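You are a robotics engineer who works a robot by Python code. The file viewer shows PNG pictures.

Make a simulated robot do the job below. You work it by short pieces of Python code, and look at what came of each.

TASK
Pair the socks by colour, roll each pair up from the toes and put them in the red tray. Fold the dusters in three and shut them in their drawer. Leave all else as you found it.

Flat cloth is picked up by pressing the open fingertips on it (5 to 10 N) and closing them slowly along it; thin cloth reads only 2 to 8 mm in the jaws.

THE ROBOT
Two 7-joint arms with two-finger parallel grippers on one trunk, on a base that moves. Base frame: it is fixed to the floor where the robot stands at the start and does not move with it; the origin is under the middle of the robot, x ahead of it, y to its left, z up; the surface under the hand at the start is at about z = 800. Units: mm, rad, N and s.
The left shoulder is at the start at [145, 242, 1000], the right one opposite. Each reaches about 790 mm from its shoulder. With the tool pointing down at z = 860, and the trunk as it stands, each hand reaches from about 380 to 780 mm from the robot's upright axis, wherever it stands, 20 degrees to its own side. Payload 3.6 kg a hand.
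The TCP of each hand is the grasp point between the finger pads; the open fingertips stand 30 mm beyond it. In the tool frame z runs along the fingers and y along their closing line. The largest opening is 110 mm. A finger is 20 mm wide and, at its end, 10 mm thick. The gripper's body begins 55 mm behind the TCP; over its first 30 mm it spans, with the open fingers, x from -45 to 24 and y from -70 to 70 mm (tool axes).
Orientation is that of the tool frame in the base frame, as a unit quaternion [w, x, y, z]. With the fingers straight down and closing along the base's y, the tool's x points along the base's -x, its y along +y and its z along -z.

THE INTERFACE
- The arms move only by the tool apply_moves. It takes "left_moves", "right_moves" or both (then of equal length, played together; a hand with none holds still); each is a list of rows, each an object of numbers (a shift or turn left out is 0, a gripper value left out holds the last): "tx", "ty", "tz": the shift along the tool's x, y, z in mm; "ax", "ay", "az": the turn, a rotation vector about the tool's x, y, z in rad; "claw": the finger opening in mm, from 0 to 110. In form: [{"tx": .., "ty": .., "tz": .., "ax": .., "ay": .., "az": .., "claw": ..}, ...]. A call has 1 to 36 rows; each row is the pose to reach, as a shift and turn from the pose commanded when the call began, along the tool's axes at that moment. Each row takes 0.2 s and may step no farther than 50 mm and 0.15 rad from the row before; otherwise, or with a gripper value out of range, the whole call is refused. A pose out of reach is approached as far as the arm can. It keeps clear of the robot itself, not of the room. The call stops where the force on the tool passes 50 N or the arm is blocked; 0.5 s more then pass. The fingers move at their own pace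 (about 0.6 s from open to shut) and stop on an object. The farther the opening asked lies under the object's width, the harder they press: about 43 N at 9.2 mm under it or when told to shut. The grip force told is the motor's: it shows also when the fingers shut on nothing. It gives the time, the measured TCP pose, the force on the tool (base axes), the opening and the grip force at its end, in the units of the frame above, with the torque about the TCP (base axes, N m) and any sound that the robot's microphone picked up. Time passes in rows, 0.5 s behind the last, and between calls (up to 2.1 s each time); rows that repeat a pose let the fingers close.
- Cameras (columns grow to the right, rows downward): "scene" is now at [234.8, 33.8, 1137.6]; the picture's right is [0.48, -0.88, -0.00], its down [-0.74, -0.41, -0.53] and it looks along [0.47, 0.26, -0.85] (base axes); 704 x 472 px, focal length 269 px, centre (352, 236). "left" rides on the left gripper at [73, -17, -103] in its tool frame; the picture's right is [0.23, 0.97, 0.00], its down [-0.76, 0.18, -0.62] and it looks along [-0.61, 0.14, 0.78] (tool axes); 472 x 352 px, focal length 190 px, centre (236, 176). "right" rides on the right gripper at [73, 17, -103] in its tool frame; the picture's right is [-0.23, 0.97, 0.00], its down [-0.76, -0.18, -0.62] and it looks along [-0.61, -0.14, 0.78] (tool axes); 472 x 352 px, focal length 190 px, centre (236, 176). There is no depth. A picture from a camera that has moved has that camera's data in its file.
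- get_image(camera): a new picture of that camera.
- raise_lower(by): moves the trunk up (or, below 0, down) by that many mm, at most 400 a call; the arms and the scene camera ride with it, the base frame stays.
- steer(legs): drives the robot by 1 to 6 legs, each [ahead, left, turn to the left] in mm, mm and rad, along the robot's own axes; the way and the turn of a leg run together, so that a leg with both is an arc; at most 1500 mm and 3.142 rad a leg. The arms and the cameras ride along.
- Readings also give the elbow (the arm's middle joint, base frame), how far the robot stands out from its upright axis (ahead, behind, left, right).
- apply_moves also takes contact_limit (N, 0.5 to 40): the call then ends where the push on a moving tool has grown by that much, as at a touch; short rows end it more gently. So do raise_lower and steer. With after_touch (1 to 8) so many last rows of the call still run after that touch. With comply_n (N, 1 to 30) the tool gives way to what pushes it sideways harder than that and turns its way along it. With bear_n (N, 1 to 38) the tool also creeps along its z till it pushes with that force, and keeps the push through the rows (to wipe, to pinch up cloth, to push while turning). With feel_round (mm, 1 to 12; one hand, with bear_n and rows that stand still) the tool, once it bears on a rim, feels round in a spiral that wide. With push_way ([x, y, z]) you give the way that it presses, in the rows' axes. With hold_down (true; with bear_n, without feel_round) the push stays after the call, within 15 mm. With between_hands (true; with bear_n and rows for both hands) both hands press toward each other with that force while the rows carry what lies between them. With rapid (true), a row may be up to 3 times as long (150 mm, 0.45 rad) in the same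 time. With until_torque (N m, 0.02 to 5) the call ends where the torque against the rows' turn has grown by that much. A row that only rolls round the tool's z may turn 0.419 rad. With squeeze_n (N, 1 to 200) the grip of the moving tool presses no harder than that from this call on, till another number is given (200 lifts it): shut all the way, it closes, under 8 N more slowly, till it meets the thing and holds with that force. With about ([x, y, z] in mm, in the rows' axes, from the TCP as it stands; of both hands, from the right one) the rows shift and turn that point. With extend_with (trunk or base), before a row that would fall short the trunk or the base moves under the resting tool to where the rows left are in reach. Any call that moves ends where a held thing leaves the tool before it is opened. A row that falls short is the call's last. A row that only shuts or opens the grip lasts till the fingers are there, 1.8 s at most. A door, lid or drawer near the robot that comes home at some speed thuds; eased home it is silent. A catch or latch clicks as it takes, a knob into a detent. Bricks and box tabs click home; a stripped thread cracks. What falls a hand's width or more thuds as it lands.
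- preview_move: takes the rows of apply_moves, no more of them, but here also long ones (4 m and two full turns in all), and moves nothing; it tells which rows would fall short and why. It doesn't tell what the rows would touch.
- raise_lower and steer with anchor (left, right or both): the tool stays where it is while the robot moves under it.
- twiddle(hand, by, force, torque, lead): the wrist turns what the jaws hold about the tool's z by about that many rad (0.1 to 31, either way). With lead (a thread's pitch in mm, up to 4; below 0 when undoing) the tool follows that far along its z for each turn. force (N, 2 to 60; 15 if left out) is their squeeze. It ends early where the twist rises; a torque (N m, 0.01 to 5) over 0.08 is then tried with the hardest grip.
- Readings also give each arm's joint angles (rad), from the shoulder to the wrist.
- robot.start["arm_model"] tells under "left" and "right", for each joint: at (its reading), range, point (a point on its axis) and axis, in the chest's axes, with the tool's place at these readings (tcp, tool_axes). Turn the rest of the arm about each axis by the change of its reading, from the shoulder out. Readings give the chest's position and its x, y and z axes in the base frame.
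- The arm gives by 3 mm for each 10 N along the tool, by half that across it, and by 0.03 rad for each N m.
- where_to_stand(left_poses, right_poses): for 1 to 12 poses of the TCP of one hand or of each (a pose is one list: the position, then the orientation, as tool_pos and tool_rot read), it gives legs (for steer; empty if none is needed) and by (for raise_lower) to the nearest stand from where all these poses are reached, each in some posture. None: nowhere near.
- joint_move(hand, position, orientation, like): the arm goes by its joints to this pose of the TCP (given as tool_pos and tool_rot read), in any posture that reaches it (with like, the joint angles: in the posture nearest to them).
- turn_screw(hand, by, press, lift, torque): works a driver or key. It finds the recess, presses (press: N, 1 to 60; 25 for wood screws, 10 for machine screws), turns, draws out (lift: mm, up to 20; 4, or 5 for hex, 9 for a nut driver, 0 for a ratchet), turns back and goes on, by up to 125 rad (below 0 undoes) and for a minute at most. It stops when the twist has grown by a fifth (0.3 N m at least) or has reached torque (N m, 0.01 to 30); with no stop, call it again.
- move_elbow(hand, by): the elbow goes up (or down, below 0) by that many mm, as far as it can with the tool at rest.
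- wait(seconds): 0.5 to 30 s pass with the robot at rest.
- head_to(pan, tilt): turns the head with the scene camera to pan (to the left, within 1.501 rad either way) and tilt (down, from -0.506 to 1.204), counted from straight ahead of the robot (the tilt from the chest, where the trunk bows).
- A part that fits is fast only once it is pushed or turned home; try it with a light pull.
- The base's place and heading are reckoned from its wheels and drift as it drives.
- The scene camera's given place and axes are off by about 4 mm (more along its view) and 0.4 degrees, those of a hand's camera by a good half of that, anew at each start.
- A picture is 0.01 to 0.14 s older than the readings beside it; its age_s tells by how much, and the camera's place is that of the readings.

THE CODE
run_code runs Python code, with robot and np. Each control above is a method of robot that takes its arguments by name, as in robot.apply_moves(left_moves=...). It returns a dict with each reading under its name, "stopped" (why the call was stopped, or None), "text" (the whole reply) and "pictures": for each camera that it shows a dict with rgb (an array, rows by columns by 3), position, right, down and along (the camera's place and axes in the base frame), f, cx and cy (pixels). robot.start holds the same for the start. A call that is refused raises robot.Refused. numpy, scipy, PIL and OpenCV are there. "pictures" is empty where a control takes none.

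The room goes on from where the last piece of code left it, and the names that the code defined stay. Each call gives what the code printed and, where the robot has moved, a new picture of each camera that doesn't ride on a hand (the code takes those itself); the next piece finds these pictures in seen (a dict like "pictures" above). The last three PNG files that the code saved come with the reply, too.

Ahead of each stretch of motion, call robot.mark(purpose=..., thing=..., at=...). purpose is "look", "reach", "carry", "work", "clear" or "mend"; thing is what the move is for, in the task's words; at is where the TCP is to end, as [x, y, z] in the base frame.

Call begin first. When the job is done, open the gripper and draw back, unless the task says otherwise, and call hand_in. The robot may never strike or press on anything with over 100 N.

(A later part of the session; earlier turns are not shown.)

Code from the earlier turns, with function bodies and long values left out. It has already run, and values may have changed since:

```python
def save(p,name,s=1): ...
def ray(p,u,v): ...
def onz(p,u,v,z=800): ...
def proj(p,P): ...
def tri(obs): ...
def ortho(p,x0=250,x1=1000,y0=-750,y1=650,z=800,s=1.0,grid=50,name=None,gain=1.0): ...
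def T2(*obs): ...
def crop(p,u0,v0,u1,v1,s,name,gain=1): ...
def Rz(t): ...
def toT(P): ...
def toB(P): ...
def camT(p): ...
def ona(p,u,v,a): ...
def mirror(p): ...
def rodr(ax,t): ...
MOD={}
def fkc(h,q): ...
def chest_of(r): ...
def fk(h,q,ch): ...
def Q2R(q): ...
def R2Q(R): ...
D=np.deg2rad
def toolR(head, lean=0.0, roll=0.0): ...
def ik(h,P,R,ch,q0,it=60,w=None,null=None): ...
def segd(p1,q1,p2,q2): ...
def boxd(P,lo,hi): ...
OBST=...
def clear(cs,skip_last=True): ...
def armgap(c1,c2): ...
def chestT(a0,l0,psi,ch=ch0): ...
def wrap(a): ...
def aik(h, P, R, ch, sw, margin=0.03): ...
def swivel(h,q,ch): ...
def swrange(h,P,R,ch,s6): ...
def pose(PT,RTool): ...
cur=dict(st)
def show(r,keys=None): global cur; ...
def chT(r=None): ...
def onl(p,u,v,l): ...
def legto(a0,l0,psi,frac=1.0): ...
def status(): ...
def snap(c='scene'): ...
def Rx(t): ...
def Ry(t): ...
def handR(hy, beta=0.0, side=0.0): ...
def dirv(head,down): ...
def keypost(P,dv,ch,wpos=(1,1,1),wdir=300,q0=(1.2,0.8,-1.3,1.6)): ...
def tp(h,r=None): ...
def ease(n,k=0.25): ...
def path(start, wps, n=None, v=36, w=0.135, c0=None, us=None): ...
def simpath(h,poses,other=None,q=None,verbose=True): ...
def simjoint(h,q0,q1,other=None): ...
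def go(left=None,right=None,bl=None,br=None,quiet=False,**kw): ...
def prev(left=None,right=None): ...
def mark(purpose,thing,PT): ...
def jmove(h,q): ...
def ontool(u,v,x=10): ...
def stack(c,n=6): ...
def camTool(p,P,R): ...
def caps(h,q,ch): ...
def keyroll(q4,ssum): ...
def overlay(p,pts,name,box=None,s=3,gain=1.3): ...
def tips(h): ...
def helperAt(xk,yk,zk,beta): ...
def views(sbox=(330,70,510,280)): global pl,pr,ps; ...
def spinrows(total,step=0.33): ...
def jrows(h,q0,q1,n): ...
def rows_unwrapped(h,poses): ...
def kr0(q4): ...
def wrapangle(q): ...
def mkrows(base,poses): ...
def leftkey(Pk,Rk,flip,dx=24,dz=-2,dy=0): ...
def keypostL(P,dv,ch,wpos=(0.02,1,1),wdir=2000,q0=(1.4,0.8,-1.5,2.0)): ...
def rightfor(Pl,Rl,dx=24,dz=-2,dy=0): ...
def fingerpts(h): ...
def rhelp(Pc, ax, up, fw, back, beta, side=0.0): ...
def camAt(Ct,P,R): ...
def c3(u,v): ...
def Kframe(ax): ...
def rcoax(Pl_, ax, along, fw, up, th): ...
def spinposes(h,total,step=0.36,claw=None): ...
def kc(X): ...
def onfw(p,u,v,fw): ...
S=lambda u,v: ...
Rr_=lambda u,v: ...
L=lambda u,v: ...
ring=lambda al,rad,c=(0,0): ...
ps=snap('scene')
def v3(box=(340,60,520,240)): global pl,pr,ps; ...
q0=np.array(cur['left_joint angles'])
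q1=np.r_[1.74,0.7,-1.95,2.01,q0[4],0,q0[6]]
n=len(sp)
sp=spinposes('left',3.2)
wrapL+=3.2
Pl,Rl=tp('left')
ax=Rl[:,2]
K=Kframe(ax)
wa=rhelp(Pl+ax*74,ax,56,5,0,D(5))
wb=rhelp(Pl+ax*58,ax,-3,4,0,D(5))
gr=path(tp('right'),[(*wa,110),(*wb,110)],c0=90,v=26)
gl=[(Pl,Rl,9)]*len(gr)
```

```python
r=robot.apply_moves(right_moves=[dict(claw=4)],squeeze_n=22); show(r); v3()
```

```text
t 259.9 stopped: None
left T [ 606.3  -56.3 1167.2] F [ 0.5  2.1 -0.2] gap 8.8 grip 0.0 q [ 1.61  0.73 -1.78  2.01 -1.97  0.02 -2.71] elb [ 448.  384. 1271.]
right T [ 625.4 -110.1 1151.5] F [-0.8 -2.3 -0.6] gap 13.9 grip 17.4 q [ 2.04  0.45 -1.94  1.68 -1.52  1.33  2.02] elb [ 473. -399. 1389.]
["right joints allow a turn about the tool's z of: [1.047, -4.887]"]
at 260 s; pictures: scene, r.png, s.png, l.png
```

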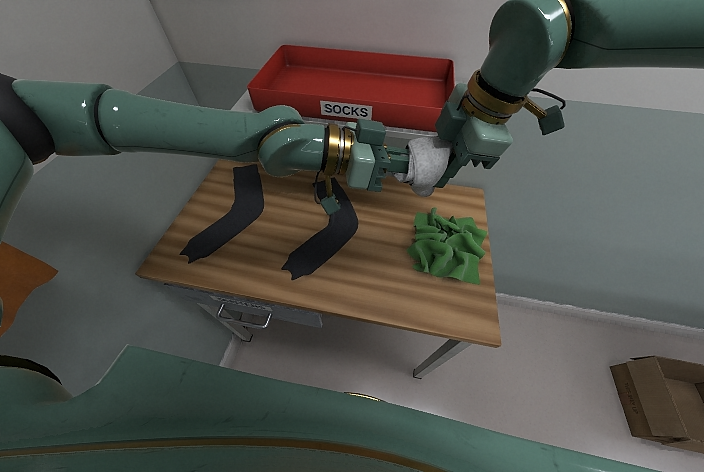

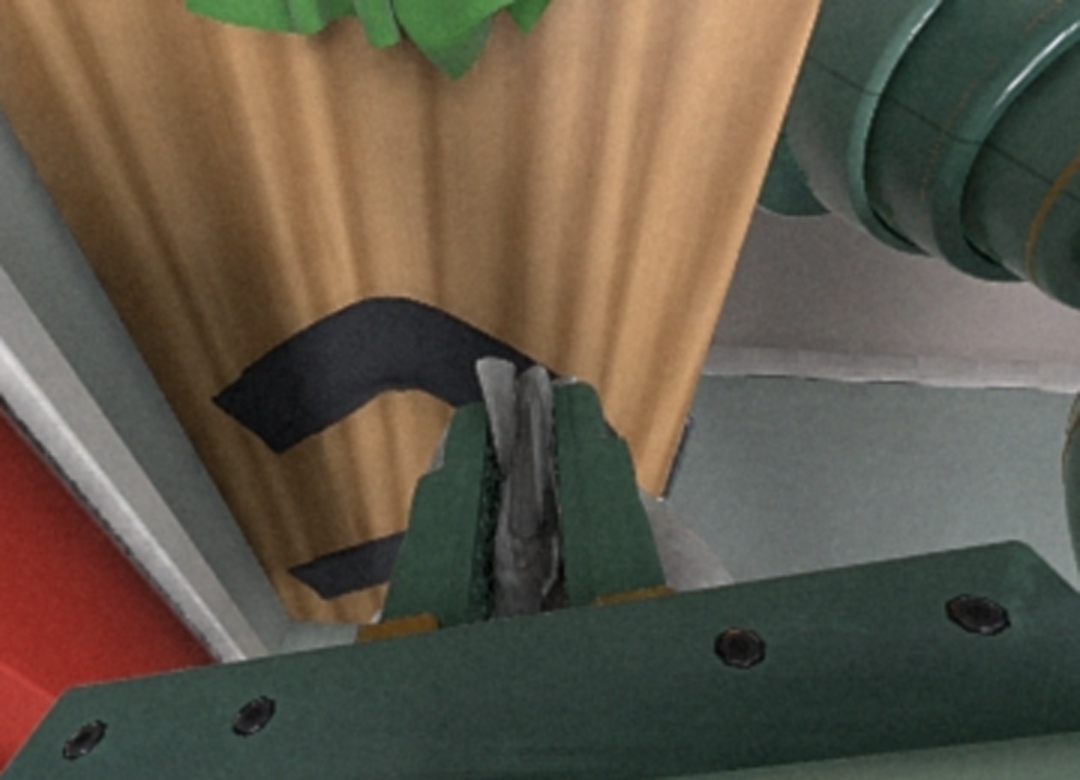

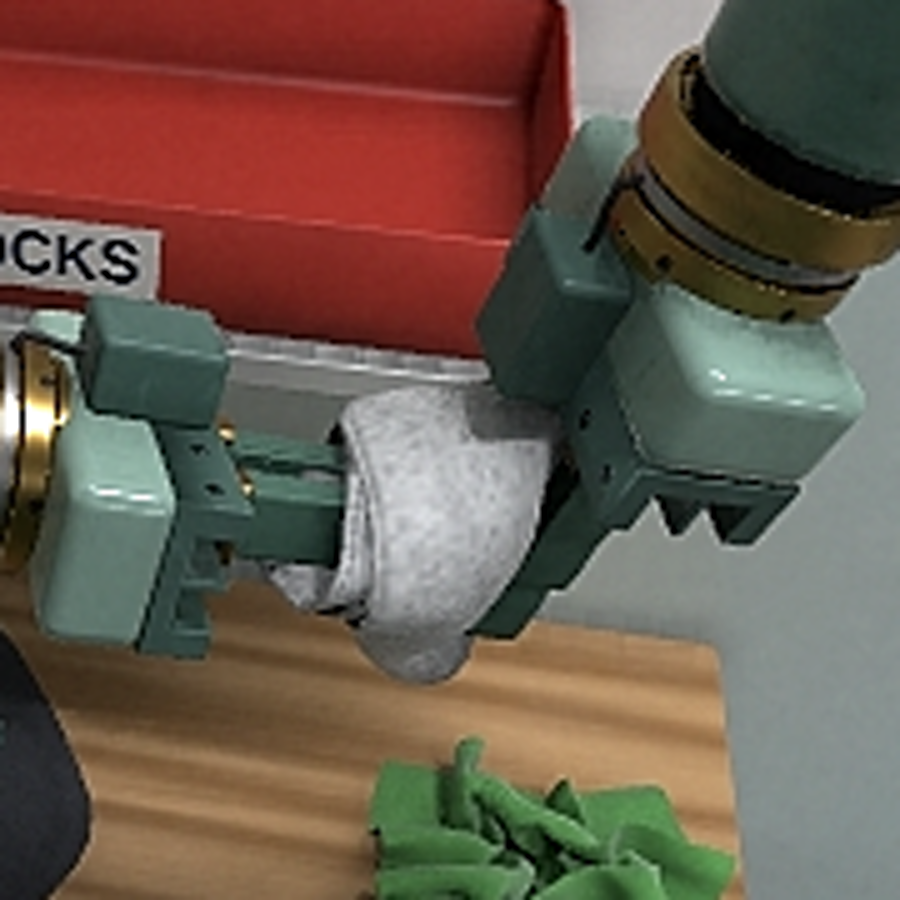

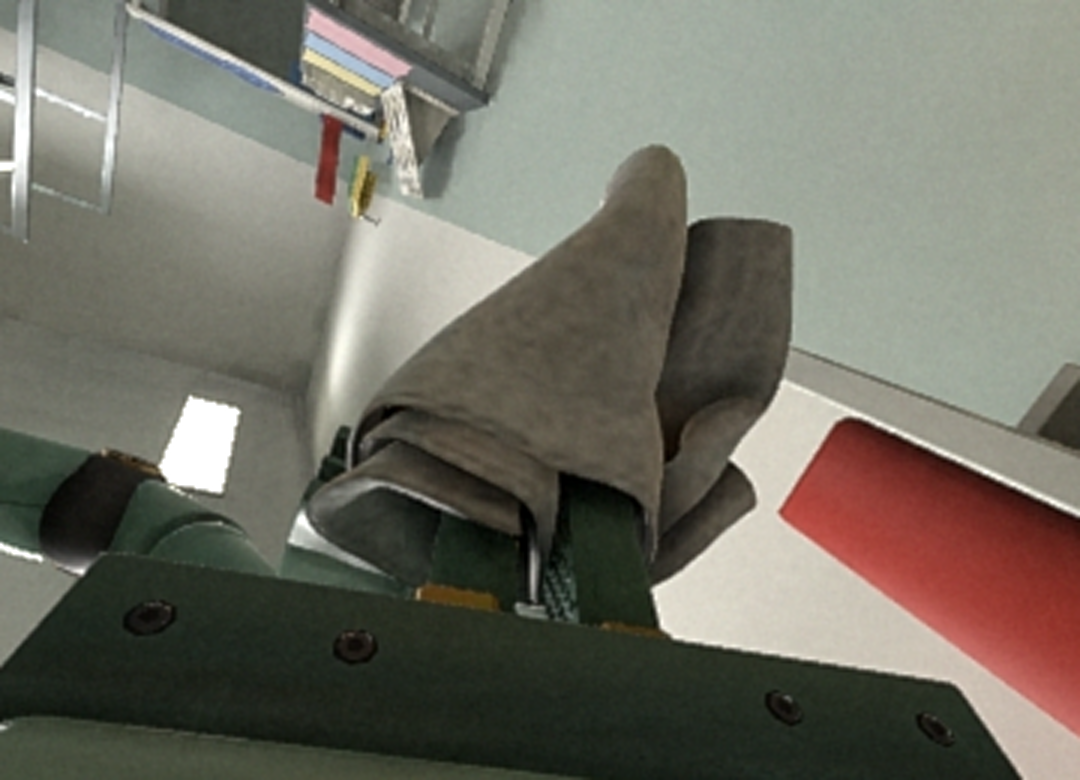

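```python
Pl0,Rl0=tp('left'); Pr0,Rr0=tp('right')
s=ease(4)
gl=[(Pl0-ax*12*x,Rl0,None) for x in s]
mark('clear','grey sock roll: slip it off the left fingers',gl[-1][0])
r=go(gl,None); v3()
```

```text
t 261.2 stopped: None
left T [ 602.4  -45.8 1169.6] F [ 0.8 -0.6 -0.6] gap 9.1 grip 0.0 q [ 1.66  0.76 -1.85  2.03 -1.95 -0.02 -2.69] elb [ 443.  392. 1284.]
right T [ 625.1 -109.9 1151.5] F [-1.   0.4 -0.3] gap 12.8 grip 19.7 q [ 2.04  0.45 -1.94  1.68 -1.52  1.33  2.02] elb [ 473. -399. 1389.]
["left joints allow a turn about the tool's z of: [1.222, -6.283]"]
at 261 s; pictures: scene, r.png, s.png, l.png
```

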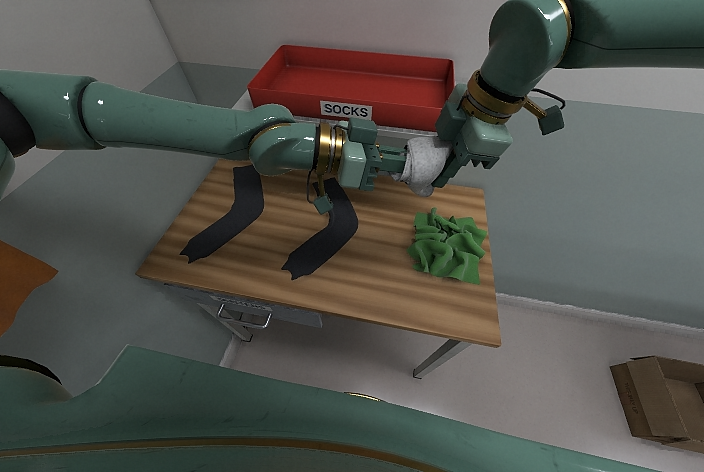

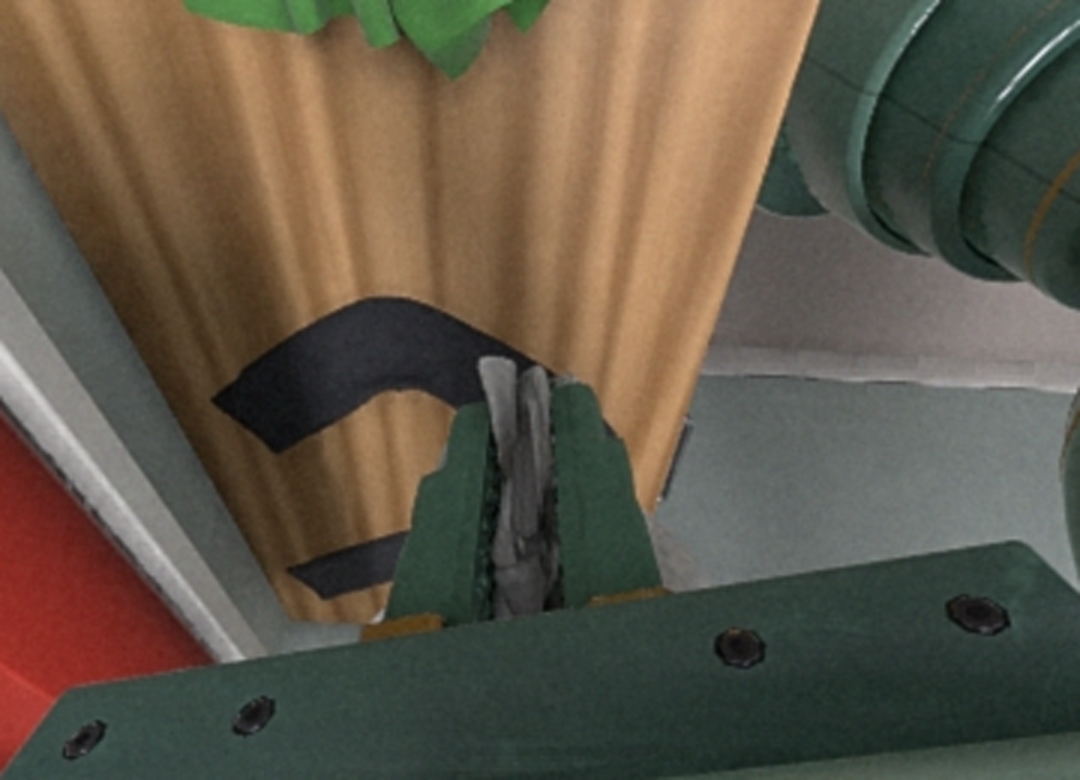

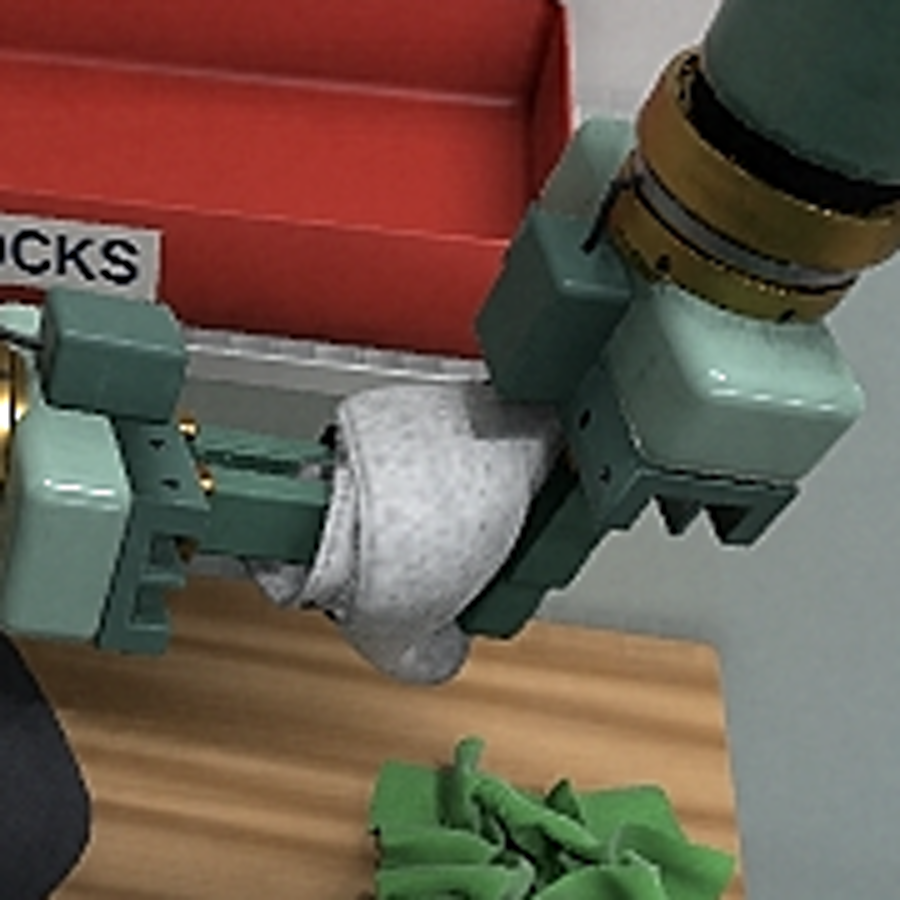

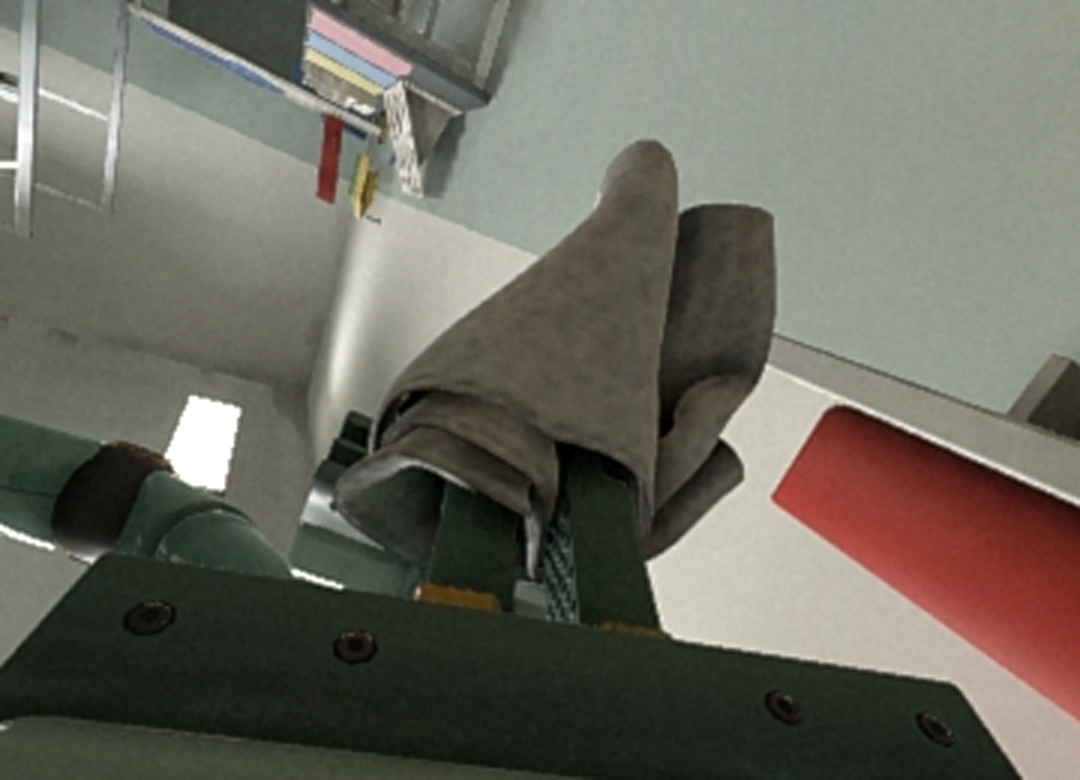

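```python
Pl0,Rl0=tp('left'); Pr0,Rr0=tp('right')
s=ease(9)
gl=[(Pl0-ax*26*x,Rl0,None) for x in s]
gr=[(Pr0+ax*36*x,Rr0,None) for x in s]
mark('carry','grey sock roll: off the left fingers',gr[-1][0])
r=go(gl,gr); v3()
```

```text
t 263.3 stopped: None
left T [ 596.   -21.5 1175.9] F [-0.7 -0.4  0.2] gap 9.1 grip 0.1 q [ 1.8   0.82 -2.    2.08 -1.95 -0.13 -2.6 ] elb [ 430.  405. 1311.]
right T [ 634.7 -143.4 1143.6] F [-0.2  0.  -0.5] gap 12.8 grip 19.8 q [ 2.03  0.52 -1.97  1.68 -1.52  1.34  1.94] elb [ 465. -420. 1383.]
["left joints allow a turn about the tool's z of: [1.222, -5.76]", "right joints allow a turn about the tool's z of: [1.047, -4.887]"]
at 263 s; pictures: scene, r.png, s.png, l.png
```

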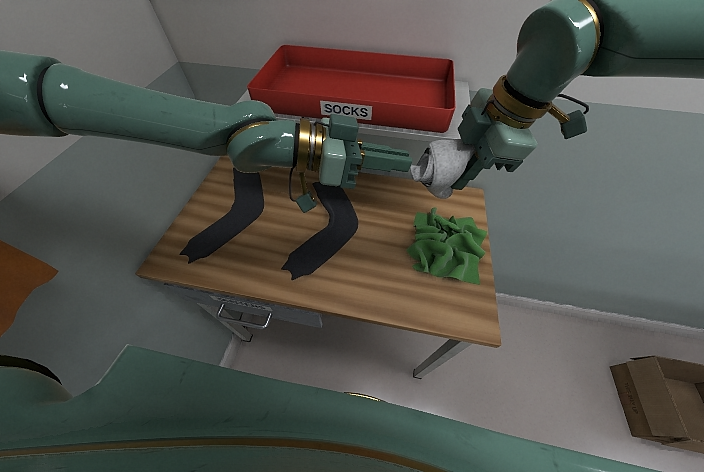

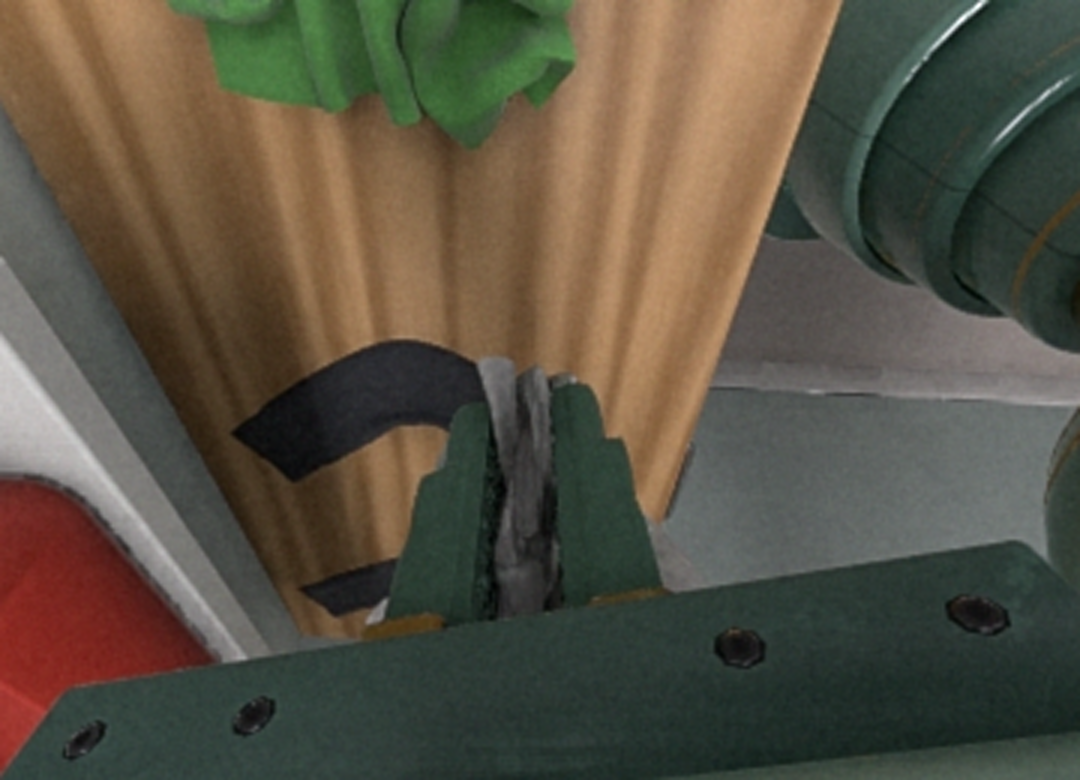

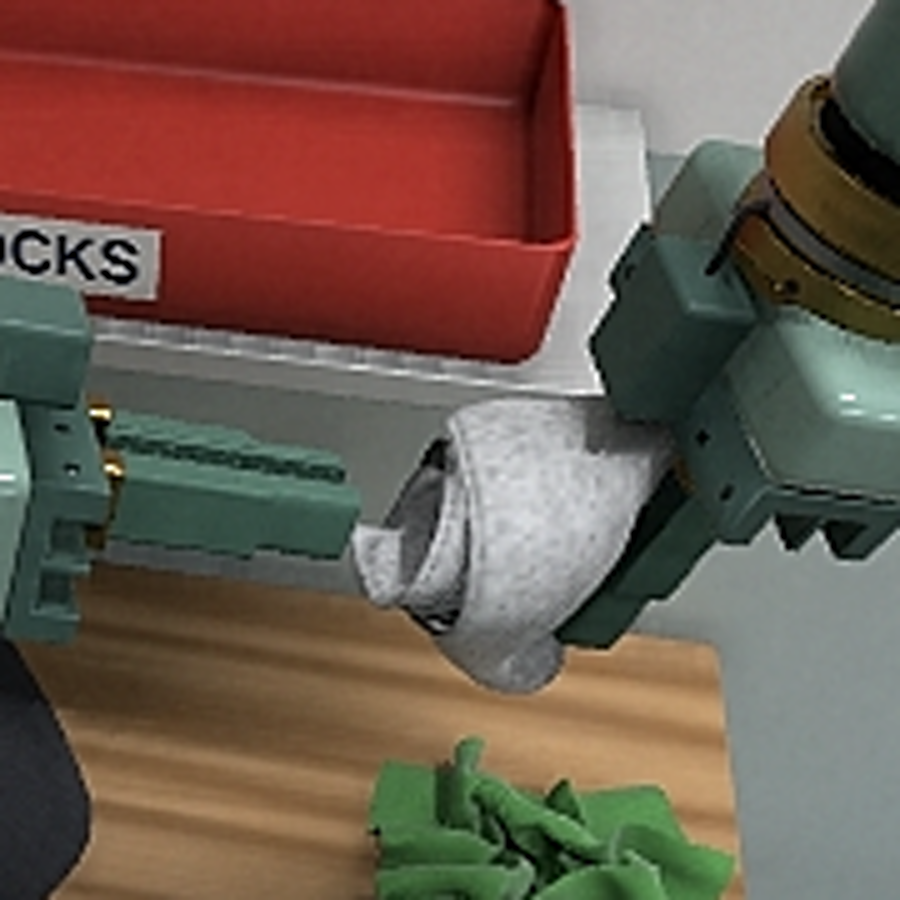

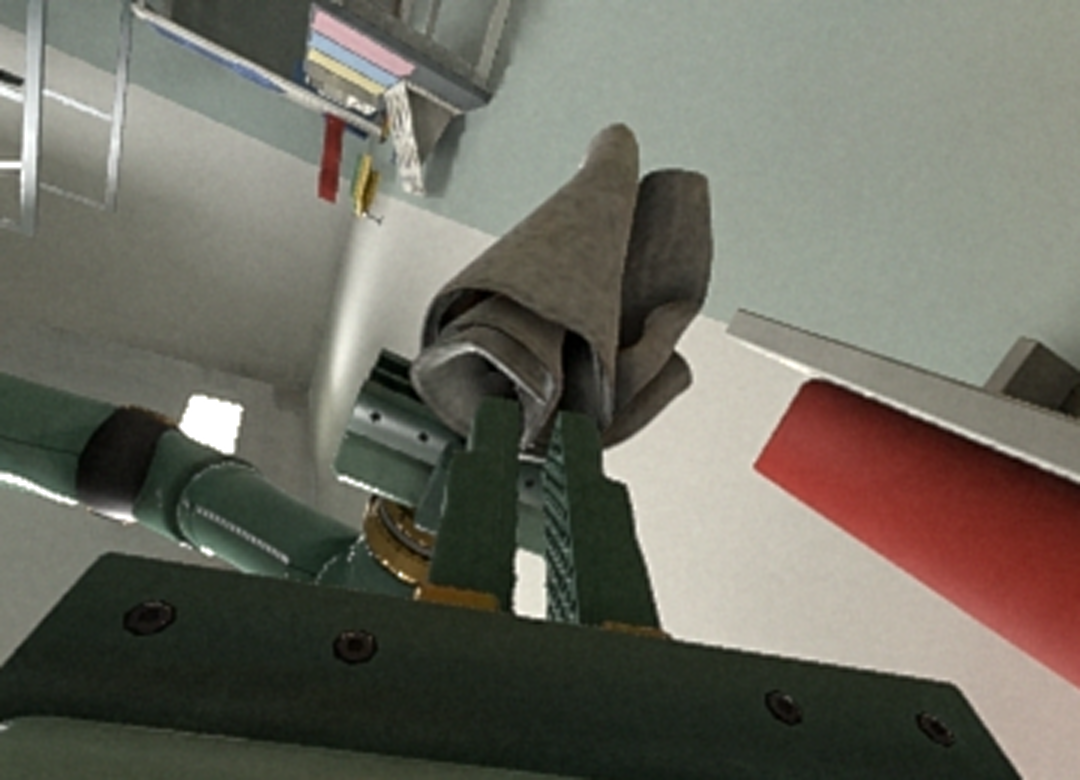

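```python
def rect(a0,a1,l0,l1,z,n=10): 
    return [[a,l,z] for a in (a0,a1) for l in np.linspace(l0,l1,2*n)]+[[a,l,z] for l in (l0,l1) for a in np.linspace(a0,a1,n)]
overlay(ps,rect(770,955,-129,279,1177)+rect(748,995,-174,326,1125,4),'s.png',(220,30,490,160),4,1.3)
ch=chT()
for head,lr,tl,P in [(0,27,12,(812,-55,1171)),(10,27,12,(812,-55,1171)),(20,27,12,(812,-65,1171)),(0,27,16,(815,-55,1171)),(20,27,18,(815,-60,1171))]:
    R=Rz(D(head))@Ry(D(-tl))@Rx(D(lr))@toolR(0); P=np.array(P,float)
    W=P-190*R[:,2]; print(head,lr,tl,'wrist dist',np.linalg.norm(W-[194,-286,1284]).round())
    for sw in (10,40,70):
        for q in aik('right',P,R,ch,D(sw)):
            if q[5]>0 and q[0]>0: print('  ',sw,q.round(2))
print(cur['right_joint angles'])
```

```text
0 27 12 wrist dist 603.0
10 27 12 wrist dist 617.0
20 27 12 wrist dist 630.0
0 27 16 wrist dist 594.0
20 27 18 wrist dist 616.0
[2.028, 0.525, -1.969, 1.677, -1.524, 1.337, 1.937]
at 263 s; pictures: s.png
```

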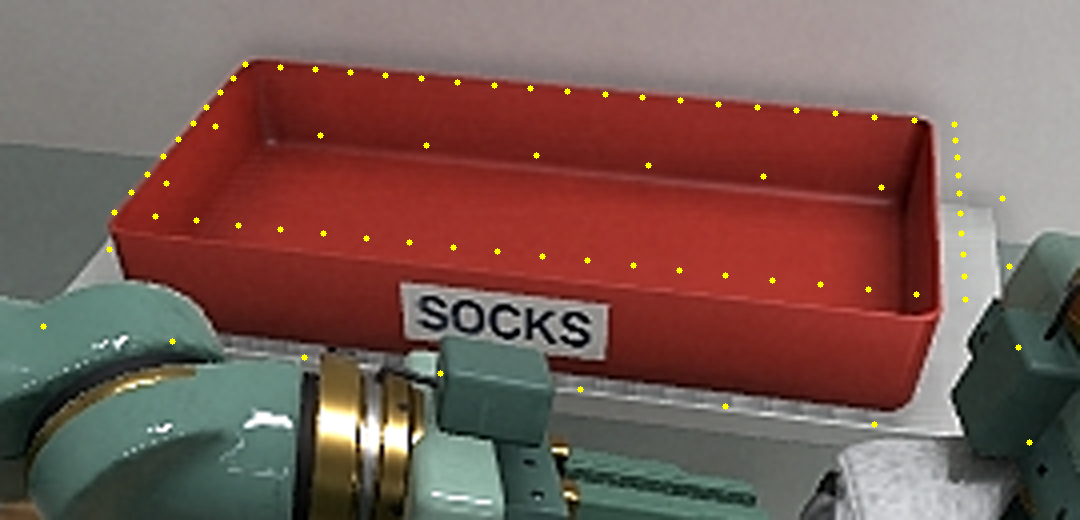

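```python
pr=snap('right'); pl=snap('left'); ps=snap('scene')
overlay(pr,rect(770,955,-129,279,1177)+rect(748,995,-174,326,1125,10),'r.png',(0,40,240,352),4,1.4)
overlay(pl,rect(770,955,-129,279,1177)+rect(748,995,-174,326,1125,10),'l.png',(260,60,472,352),4,1.4)
print(camT(ps)['position'],camT(pr)['position'],camT(pl)['position'])
```

```text
[ 268.35282365  -31.01502926 1432.6       ] [ 636.03168996 -240.32864866 1227.1       ] [ 535.96190673   81.90387373 1131.2       ]
at 263 s; pictures: r.png, l.png
```

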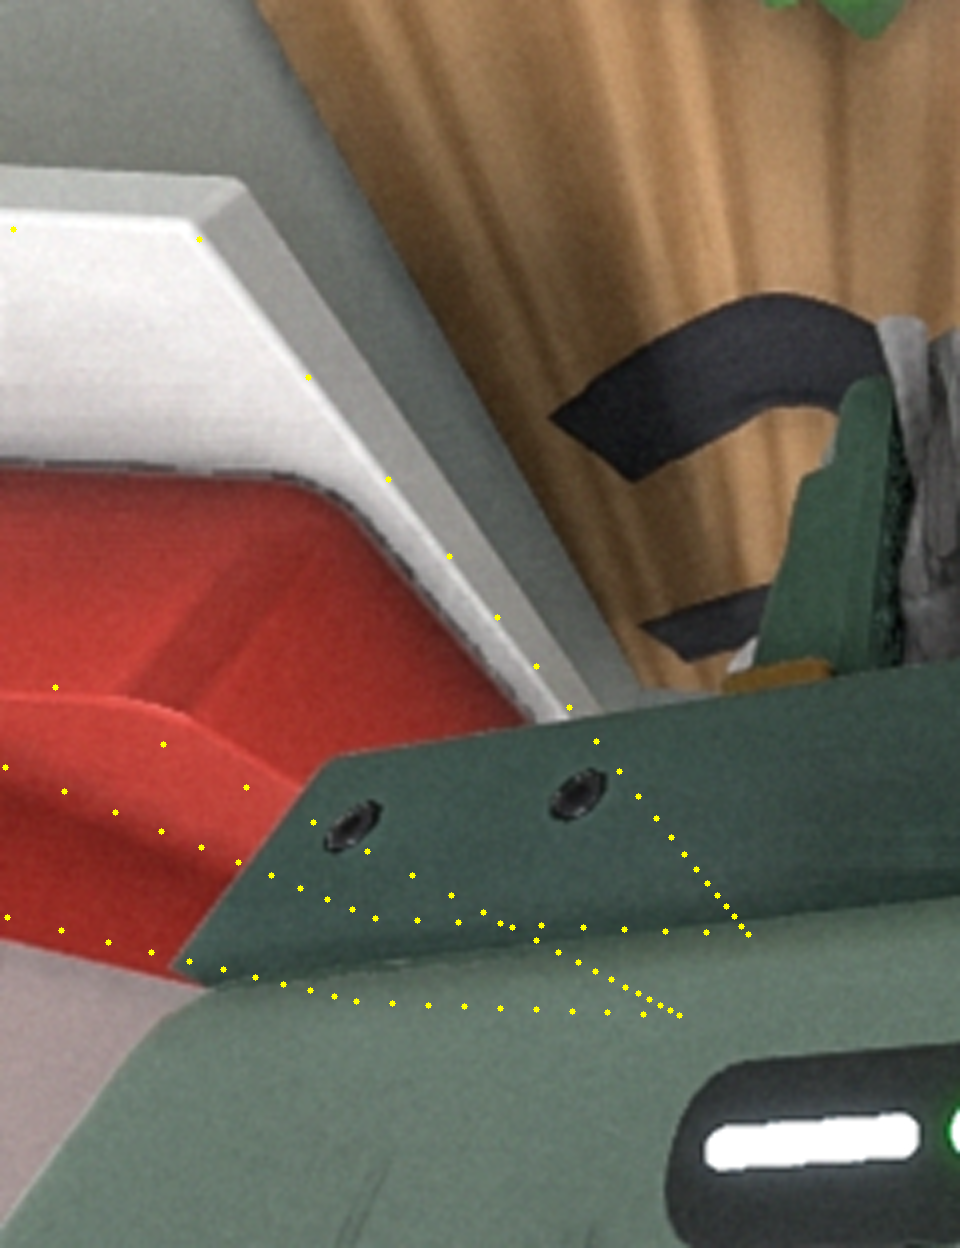

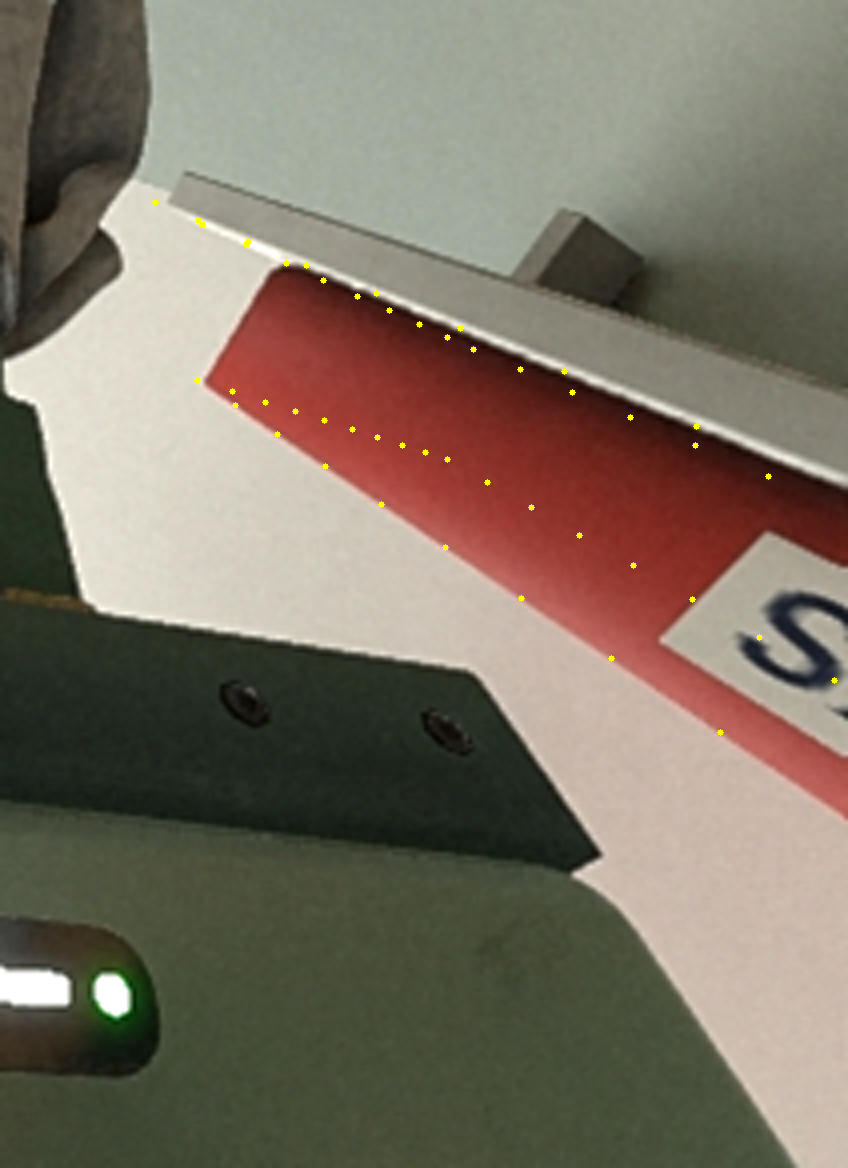

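```python
cs_,cr_,cl_=camT(ps),camT(pr),camT(pl)
S=lambda u,v:(cs_,220+u/4,30+v/4); Rr_=lambda u,v:(cr_,u/4,40+v/4); L=lambda u,v:(cl_,260+u/4,60+v/4)
E=dict(near=[S(120,229),S(920,318),L(210,385),L(848,820),Rr_(200,722),Rr_(300,783)],right=[S(934,135),S(940,305),Rr_(0,692),Rr_(110,697)],far=[S(260,60),S(915,116),Rr_(0,940),Rr_(200,987)],left=[S(112,218),S(240,68)])
for z in (1168,1172,1175,1178):
    print(z,{k:[int(round(onz(c,u,v,z)[0 if k in('near','far') else 1])) for c,u,v in o] for k,o in E.items()})
for z in (1120,1125):
    print('bottom right',[onz(*Rr_(u,v),z).round() for u,v in [(0,468),(280,478),(380,545),(520,712)]],'shelf corner',onz(*Rr_(190,220),z).round(),onz(*S(1000,437),z).round())
```

```text
1168 {'near': [772, 767, 729, 723, 777, 778], 'right': [-121, -121, -106, -106], 'far': [987, 986, 1069, 1083], 'left': [289, 291]}
1172 {'near': [764, 760, 750, 743, 768, 769], 'right': [-119, -119, -115, -115], 'far': [976, 975, 1039, 1053], 'left': [284, 286]}
1175 {'near': [759, 754, 766, 758, 761, 762], 'right': [-118, -118, -122, -122], 'far': [968, 967, 1017, 1030], 'left': [280, 283]}
1178 {'near': [753, 749, 782, 773, 753, 754], 'right': [-117, -117, -129, -129], 'far': [960, 958, 995, 1007], 'left': [276, 279]}
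bottom right [array([ 838., -113., 1120.]), array([ 777., -114., 1120.]), array([ 768.,  -91., 1120.]), array([ 772.,   -0., 1120.])] shelf corner [ 753. -174. 1120.] [ 757. -163. 1120.]
bottom right [array([ 829., -119., 1125.]), array([ 771., -120., 1125.]), array([ 762.,  -98., 1125.]), array([ 765.,  -11., 1125.])] shelf corner [ 747. -177. 1125.] [ 749. -161. 1125.]
at 263 s; pictures: none, as the robot has not moved
```

```python
OBST['tray']=([758,-122,1126],[967,282,1176])
for head,lr,tl,P in [(0,27,15,(800,-55,1170)),(-8,27,14,(800,-52,1170)),(-15,27,10,(800,-48,1170))]:
    R=Rz(D(head))@Ry(D(-tl))@Rx(D(lr))@toolR(0); P=np.array(P,float)
    W=P-190*R[:,2]; print(head,lr,tl,'wrist dist',np.linalg.norm(W-[194,-286,1284]).round(),[ (P+R@c).round() for c in ([24,-70,-55],[-24,-70,-55],[24,-70,-100],[10,-22,30],[85,17,-103])])
    for sw in (0,30,60):
        for q in aik('right',P,R,ch,D(sw),margin=-1):
            if q[0]>0 and abs(q[1])<1.6: print('  ',sw,q.round(2))
print(MOD['right']['rng'].T)
```

```text
0 27 15 wrist dist 583.0 [array([ 772., -142., 1180.]), array([ 819., -142., 1193.]), array([ 762., -163., 1219.]), array([ 800.,  -61., 1132.]), array([ 692.,  -87., 1244.])]
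   0 [ 1.72  0.11 -1.55  0.76 -1.69  1.38 -2.98]
   0 [ 1.72  0.11 -1.55  0.76  2.24 -1.38  0.94]
   30 [ 1.9   0.07 -2.06  0.76 -1.08  1.17 -3.03]
   30 [ 1.9   0.07 -2.06  0.76  2.7  -1.17  0.75]
   60 [ 2.04 -0.06 -2.55  0.76 -0.43  1.06  3.07]
   60 [ 2.04 -0.06 -2.55  0.76 -3.   -1.06  0.5 ]
-8 27 14 wrist dist 577.0 [array([ 761., -135., 1181.]), array([ 807., -141., 1193.]), array([ 748., -154., 1220.]), array([ 798.,  -58., 1132.]), array([ 690.,  -68., 1246.])]
   0 [ 1.72  0.12 -1.55  0.83 -1.76  1.35 -2.76]
   0 [ 1.72  0.12 -1.55  0.83  2.14 -1.35  1.14]
   30 [ 1.92  0.08 -2.05  0.83 -1.15  1.11 -2.79]
   30 [ 1.92  0.08 -2.05  0.83  2.59 -1.11  0.95]
   60 [ 2.07 -0.06 -2.54  0.83 -0.48  0.98 -2.99]
   60 [ 2.07 -0.06 -2.54  0.83 -3.1  -0.98  0.67]
-15 27 10 wrist dist 581.0 [array([ 752., -125., 1183.]), array([ 797., -138., 1191.]), array([ 740., -143., 1222.]), array([ 795.,  -53., 1132.]), array([ 694.,  -52., 1253.])]
   0 [ 1.72  0.09 -1.55  0.78 -1.78  1.38 -2.64]
   0 [ 1.72  0.09 -1.55  0.78  2.15 -1.38  1.28]
   30 [ 1.91  0.05 -2.05  0.78 -1.17  1.16 -2.67]
   30 [ 1.91  0.05 -2.05  0.78  2.6  -1.16  1.11]
   60 [ 2.05 -0.08 -2.53  0.78 -0.52  1.03 -2.84]
   60 [ 2.05 -0.08 -2.53  0.78 -3.11 -1.03  0.85]
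[[-1.15192 -0.40143 -2.56563  0.03491 -2.86234 -2.86234 -3.00197]
 [ 2.96706  2.56563  2.56563  2.51327  2.86234  2.86234  3.00197]]
at 263 s; pictures: none, as the robot has not moved
```

```python
for head,lr,tl,P in [(-90,12,28,(815,-28,1170)),(-90,15,28,(815,-25,1170)),(-90,8,32,(818,-28,1170))]:
    R=Rx(D(lr))@Ry(D(-tl))@toolR(D(head)); P=np.array(P,float)
    W=P-190*R[:,2]; print(head,lr,tl,'wrist dist',np.linalg.norm(W-[194,-286,1284]).round(),[ (P+R@c).round() for c in ([-24,-70,-55],[-45,-20,-55],[-10,-17,30],[-75,0,25],[-20,0,52])])
    for sw in (0,30,60):
        for q in aik('right',P,R,ch,D(sw),margin=0):
            if q[0]>0 and abs(q[1])<1.6: print('  ',sw,q.round(2))
# where is the roll in the right tool frame
Pr,Rr=tp('right'); cl_=camT(pl); cs_=camT(ps)
S=lambda u,v:(cs_,340+u/5,60+v/5); L=lambda u,v:(cl_,60+u/3,v/3)
for nm,o in dict(heel=[S(520,690),L(620,125)],hook=[S(385,600),L(412,365)],toe=[S(358,530),L(530,450)]).items():
    X,e=tri(o); print(nm,(Rr.T@(X-Pr)).round(),np.round(e,1))
```

```text
-90 12 28 wrist dist 579.0 [array([ 727.,  -55., 1180.]), array([ 772.,  -80., 1199.]), array([ 814.,  -31., 1134.]), array([ 827.,  -97., 1133.]), array([ 839.,  -38., 1121.])]
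   0 [ 1.72 -0.02 -1.54  0.8  -2.17  1.38 -1.05]
   0 [ 1.72 -0.02 -1.54  0.8   1.76 -1.38  2.88]
   30 [ 1.91 -0.06 -2.02  0.8  -1.6   1.13 -0.97]
   30 [ 1.91 -0.06 -2.02  0.8   2.16 -1.13  2.78]
   60 [ 2.06 -0.18 -2.49  0.8  -0.96  0.91 -1.06]
   60 [ 2.06 -0.18 -2.49  0.8   2.67 -0.91  2.57]
-90 15 28 wrist dist 577.0 [array([ 727.,  -52., 1179.]), array([ 772.,  -79., 1196.]), array([ 814.,  -26., 1134.]), array([ 827.,  -92., 1129.]), array([ 839.,  -32., 1120.])]
   0 [ 1.72  0.01 -1.54  0.82 -2.12  1.34 -1.02]
   0 [ 1.72  0.01 -1.54  0.82  1.77 -1.34  2.88]
   30 [ 1.91 -0.04 -2.02  0.82 -1.55  1.07 -0.95]
   30 [ 1.91 -0.04 -2.02  0.82  2.17 -1.07  2.77]
   60 [ 2.07 -0.16 -2.49  0.82 -0.89  0.86 -1.05]
   60 [ 2.07 -0.16 -2.49  0.82  2.7  -0.86  2.54]
-90 8 32 wrist dist 576.0 [array([ 729.,  -53., 1176.]), array([ 772.,  -78., 1199.]), array([ 819.,  -33., 1134.]), array([ 831.,  -99., 1139.]), array([ 846.,  -42., 1124.])]
   0 [ 1.71 -0.03 -1.54  0.83 -2.3   1.4  -1.01]
   0 [ 1.71 -0.03 -1.54  0.83  1.64 -1.4   2.93]
   30 [ 1.91 -0.07 -2.01  0.83 -1.74  1.13 -0.89]
   30 [ 1.91 -0.07 -2.01  0.83  2.02 -1.13  2.86]
   60 [ 2.07 -0.19 -2.48  0.83 -1.12  0.89 -0.94]
   60 [ 2.07 -0.19 -2.48  0.83  2.5  -0.89  2.68]
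heel [-5.  5. 65.] [0.5 0.5]
hook [-95.  37.  -3.] [0.3 0.3]
toe [-100.    5.   -4.] [5.6 5.6]
at 263 s; pictures: none, as the robot has not moved
```

```python
Pr,Rr=tp('right')
def Rplace(lr=12,tl=28,head=-90): return Rx(D(lr))@Ry(D(-tl))@toolR(D(head))
w1=(Pr+[18,-8,62],Rx(D(12))@Ry(D(-8))@toolR(D(135)),None)
w2=(np.array([735,-95,1262.]),Rx(D(12))@Ry(D(-16))@toolR(D(205)),None)
w3=(np.array([822,-12,1248.]),Rplace(12,31,-94),None)
w4=(np.array([828,-6,1208.]),Rplace(12,31),None)
gr=path((Pr,Rr),[w1,w2,w3,w4],w=0.14)
print(len(gr))
rollpts=np.array([[-5,5,65],[-95,37,-3],[-100,5,-4],[-70,-38,30],[-40,-35,45],[-70,0,35],[0,0,-42]])
lo,hi=OBST['tray']
for P,R,c in gr:
    X=P+rollpts@R.T; print(P.round(),'amax',X[:,0].max().round(),'amin',X[:,0].min().round(),'lmin',X[:,1].min().round(),'zmin',X[:,2].min().round(),'dLeftTip',np.linalg.norm(X-(tp('left')[0]+30*ax),axis=1).min().round())
simpath('right',gr); prev(None,gr)
```

```text
27
[ 635. -144. 1148.] amax 658.0 amin 572.0 lmin -154.0 zmin 1085.0 dLeftTip 7.0
[ 637. -146. 1155.] amax 657.0 amin 569.0 lmin -156.0 zmin 1092.0 dLeftTip 14.0
[ 639. -148. 1165.] amax 657.0 amin 566.0 lmin -157.0 zmin 1102.0 dLeftTip 23.0
[ 642. -149. 1177.] amax 656.0 amin 563.0 lmin -158.0 zmin 1114.0 dLeftTip 35.0
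[ 646. -151. 1190.] amax 655.0 amin 561.0 lmin -160.0 zmin 1127.0 dLeftTip 38.0
[ 651. -151. 1203.] amax 655.0 amin 560.0 lmin -160.0 zmin 1139.0 dLeftTip 41.0
[ 657. -151. 1212.] amax 660.0 amin 561.0 lmin -159.0 zmin 1148.0 dLeftTip 43.0
[ 665. -148. 1222.] amax 668.0 amin 565.0 lmin -156.0 zmin 1157.0 dLeftTip 47.0
[ 673. -144. 1230.] amax 678.0 amin 572.0 lmin -152.0 zmin 1166.0 dLeftTip 51.0
[ 682. -138. 1239.] amax 688.0 amin 581.0 lmin -145.0 zmin 1174.0 dLeftTip 55.0
[ 691. -131. 1246.] amax 699.0 amin 593.0 lmin -149.0 zmin 1181.0 dLeftTip 60.0
[ 701. -123. 1252.] amax 711.0 amin 603.0 lmin -154.0 zmin 1188.0 dLeftTip 64.0
[ 711. -114. 1257.] amax 723.0 amin 614.0 lmin -158.0 zmin 1193.0 dLeftTip 69.0
[ 721. -106. 1260.] amax 735.0 amin 628.0 lmin -161.0 zmin 1197.0 dLeftTip 74.0
[ 731.  -98. 1262.] amax 746.0 amin 643.0 lmin -163.0 zmin 1199.0 dLeftTip 80.0
[ 742.  -90. 1262.] amax 759.0 amin 660.0 lmin -164.0 zmin 1199.0 dLeftTip 87.0
[ 753.  -80. 1262.] amax 773.0 amin 679.0 lmin -162.0 zmin 1200.0 dLeftTip 97.0
[ 765.  -69. 1261.] amax 788.0 amin 700.0 lmin -158.0 zmin 1200.0 dLeftTip 110.0
[ 777.  -57. 1260.] amax 803.0 amin 721.0 lmin -151.0 zmin 1197.0 dLeftTip 124.0
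[ 789.  -45. 1258.] amax 818.0 amin 739.0 lmin -143.0 zmin 1194.0 dLeftTip 140.0
[ 800.  -34. 1256.] amax 832.0 amin 758.0 lmin -134.0 zmin 1191.0 dLeftTip 157.0
[ 810.  -24. 1253.] amax 844.0 amin 776.0 lmin -125.0 zmin 1188.0 dLeftTip 174.0
[ 817.  -17. 1251.] amax 853.0 amin 790.0 lmin -117.0 zmin 1186.0 dLeftTip 188.0
[ 822.  -12. 1248.] amax 860.0 amin 801.0 lmin -111.0 zmin 1183.0 dLeftTip 199.0
[ 825.   -9. 1234.] amax 863.0 amin 804.0 lmin -108.0 zmin 1170.0 dLeftTip 202.0
[ 827.   -7. 1218.] amax 865.0 amin 805.0 lmin -106.0 zmin 1154.0 dLeftTip 206.0
[ 828.   -6. 1208.] amax 866.0 amin 806.0 lmin -105.0 zmin 1144.0 dLeftTip 208.0
sim right 27 rows err 0.0 gap 78 {'shelf': 51, 'tray': 1} qend [ 1.9  -0.18 -1.95  0.57 -1.65  1.22 -1.08]
preview: every row is in reach
at 263 s; pictures: scene
```

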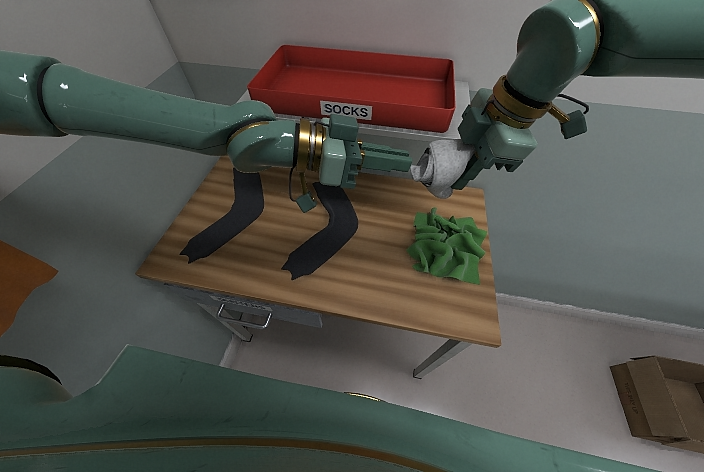

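```python
w1=(Pr+[18,-14,62],w1[1],None); w2=(np.array([732,-95,1266.]),w2[1],None); w3=(np.array([814,-14,1250.]),Rplace(12,31,-94),None); w4=(np.array([828,-6,1205.]),Rplace(12,31),None)
gr=path((Pr,Rr),[w1,w2,w3,w4],w=0.14)
mark('carry','grey sock roll into the red tray',[820,-6,1172])
r=go(None,gr); v3((260,0,480,180))
```

```text
t 269.2 stopped: None
left T [ 596.1  -21.5 1175.8] F [-0.9 -0.4  0. ] gap 9.1 grip 0.1 q [ 1.8   0.82 -2.    2.08 -1.95 -0.13 -2.6 ] elb [ 430.  405. 1312.]
right T [ 829.3   -6.7 1204.5] F [ 0.7  0.7 -0.3] gap 10.9 grip 20.2 q [ 1.9  -0.16 -1.93  0.59 -1.67  1.21 -1.07] elb [ 494. -209. 1353.]
["right joints allow a turn about the tool's z of: [4.014, -1.92]"]
at 270 s; pictures: scene, r.png, s.png, l.png
```

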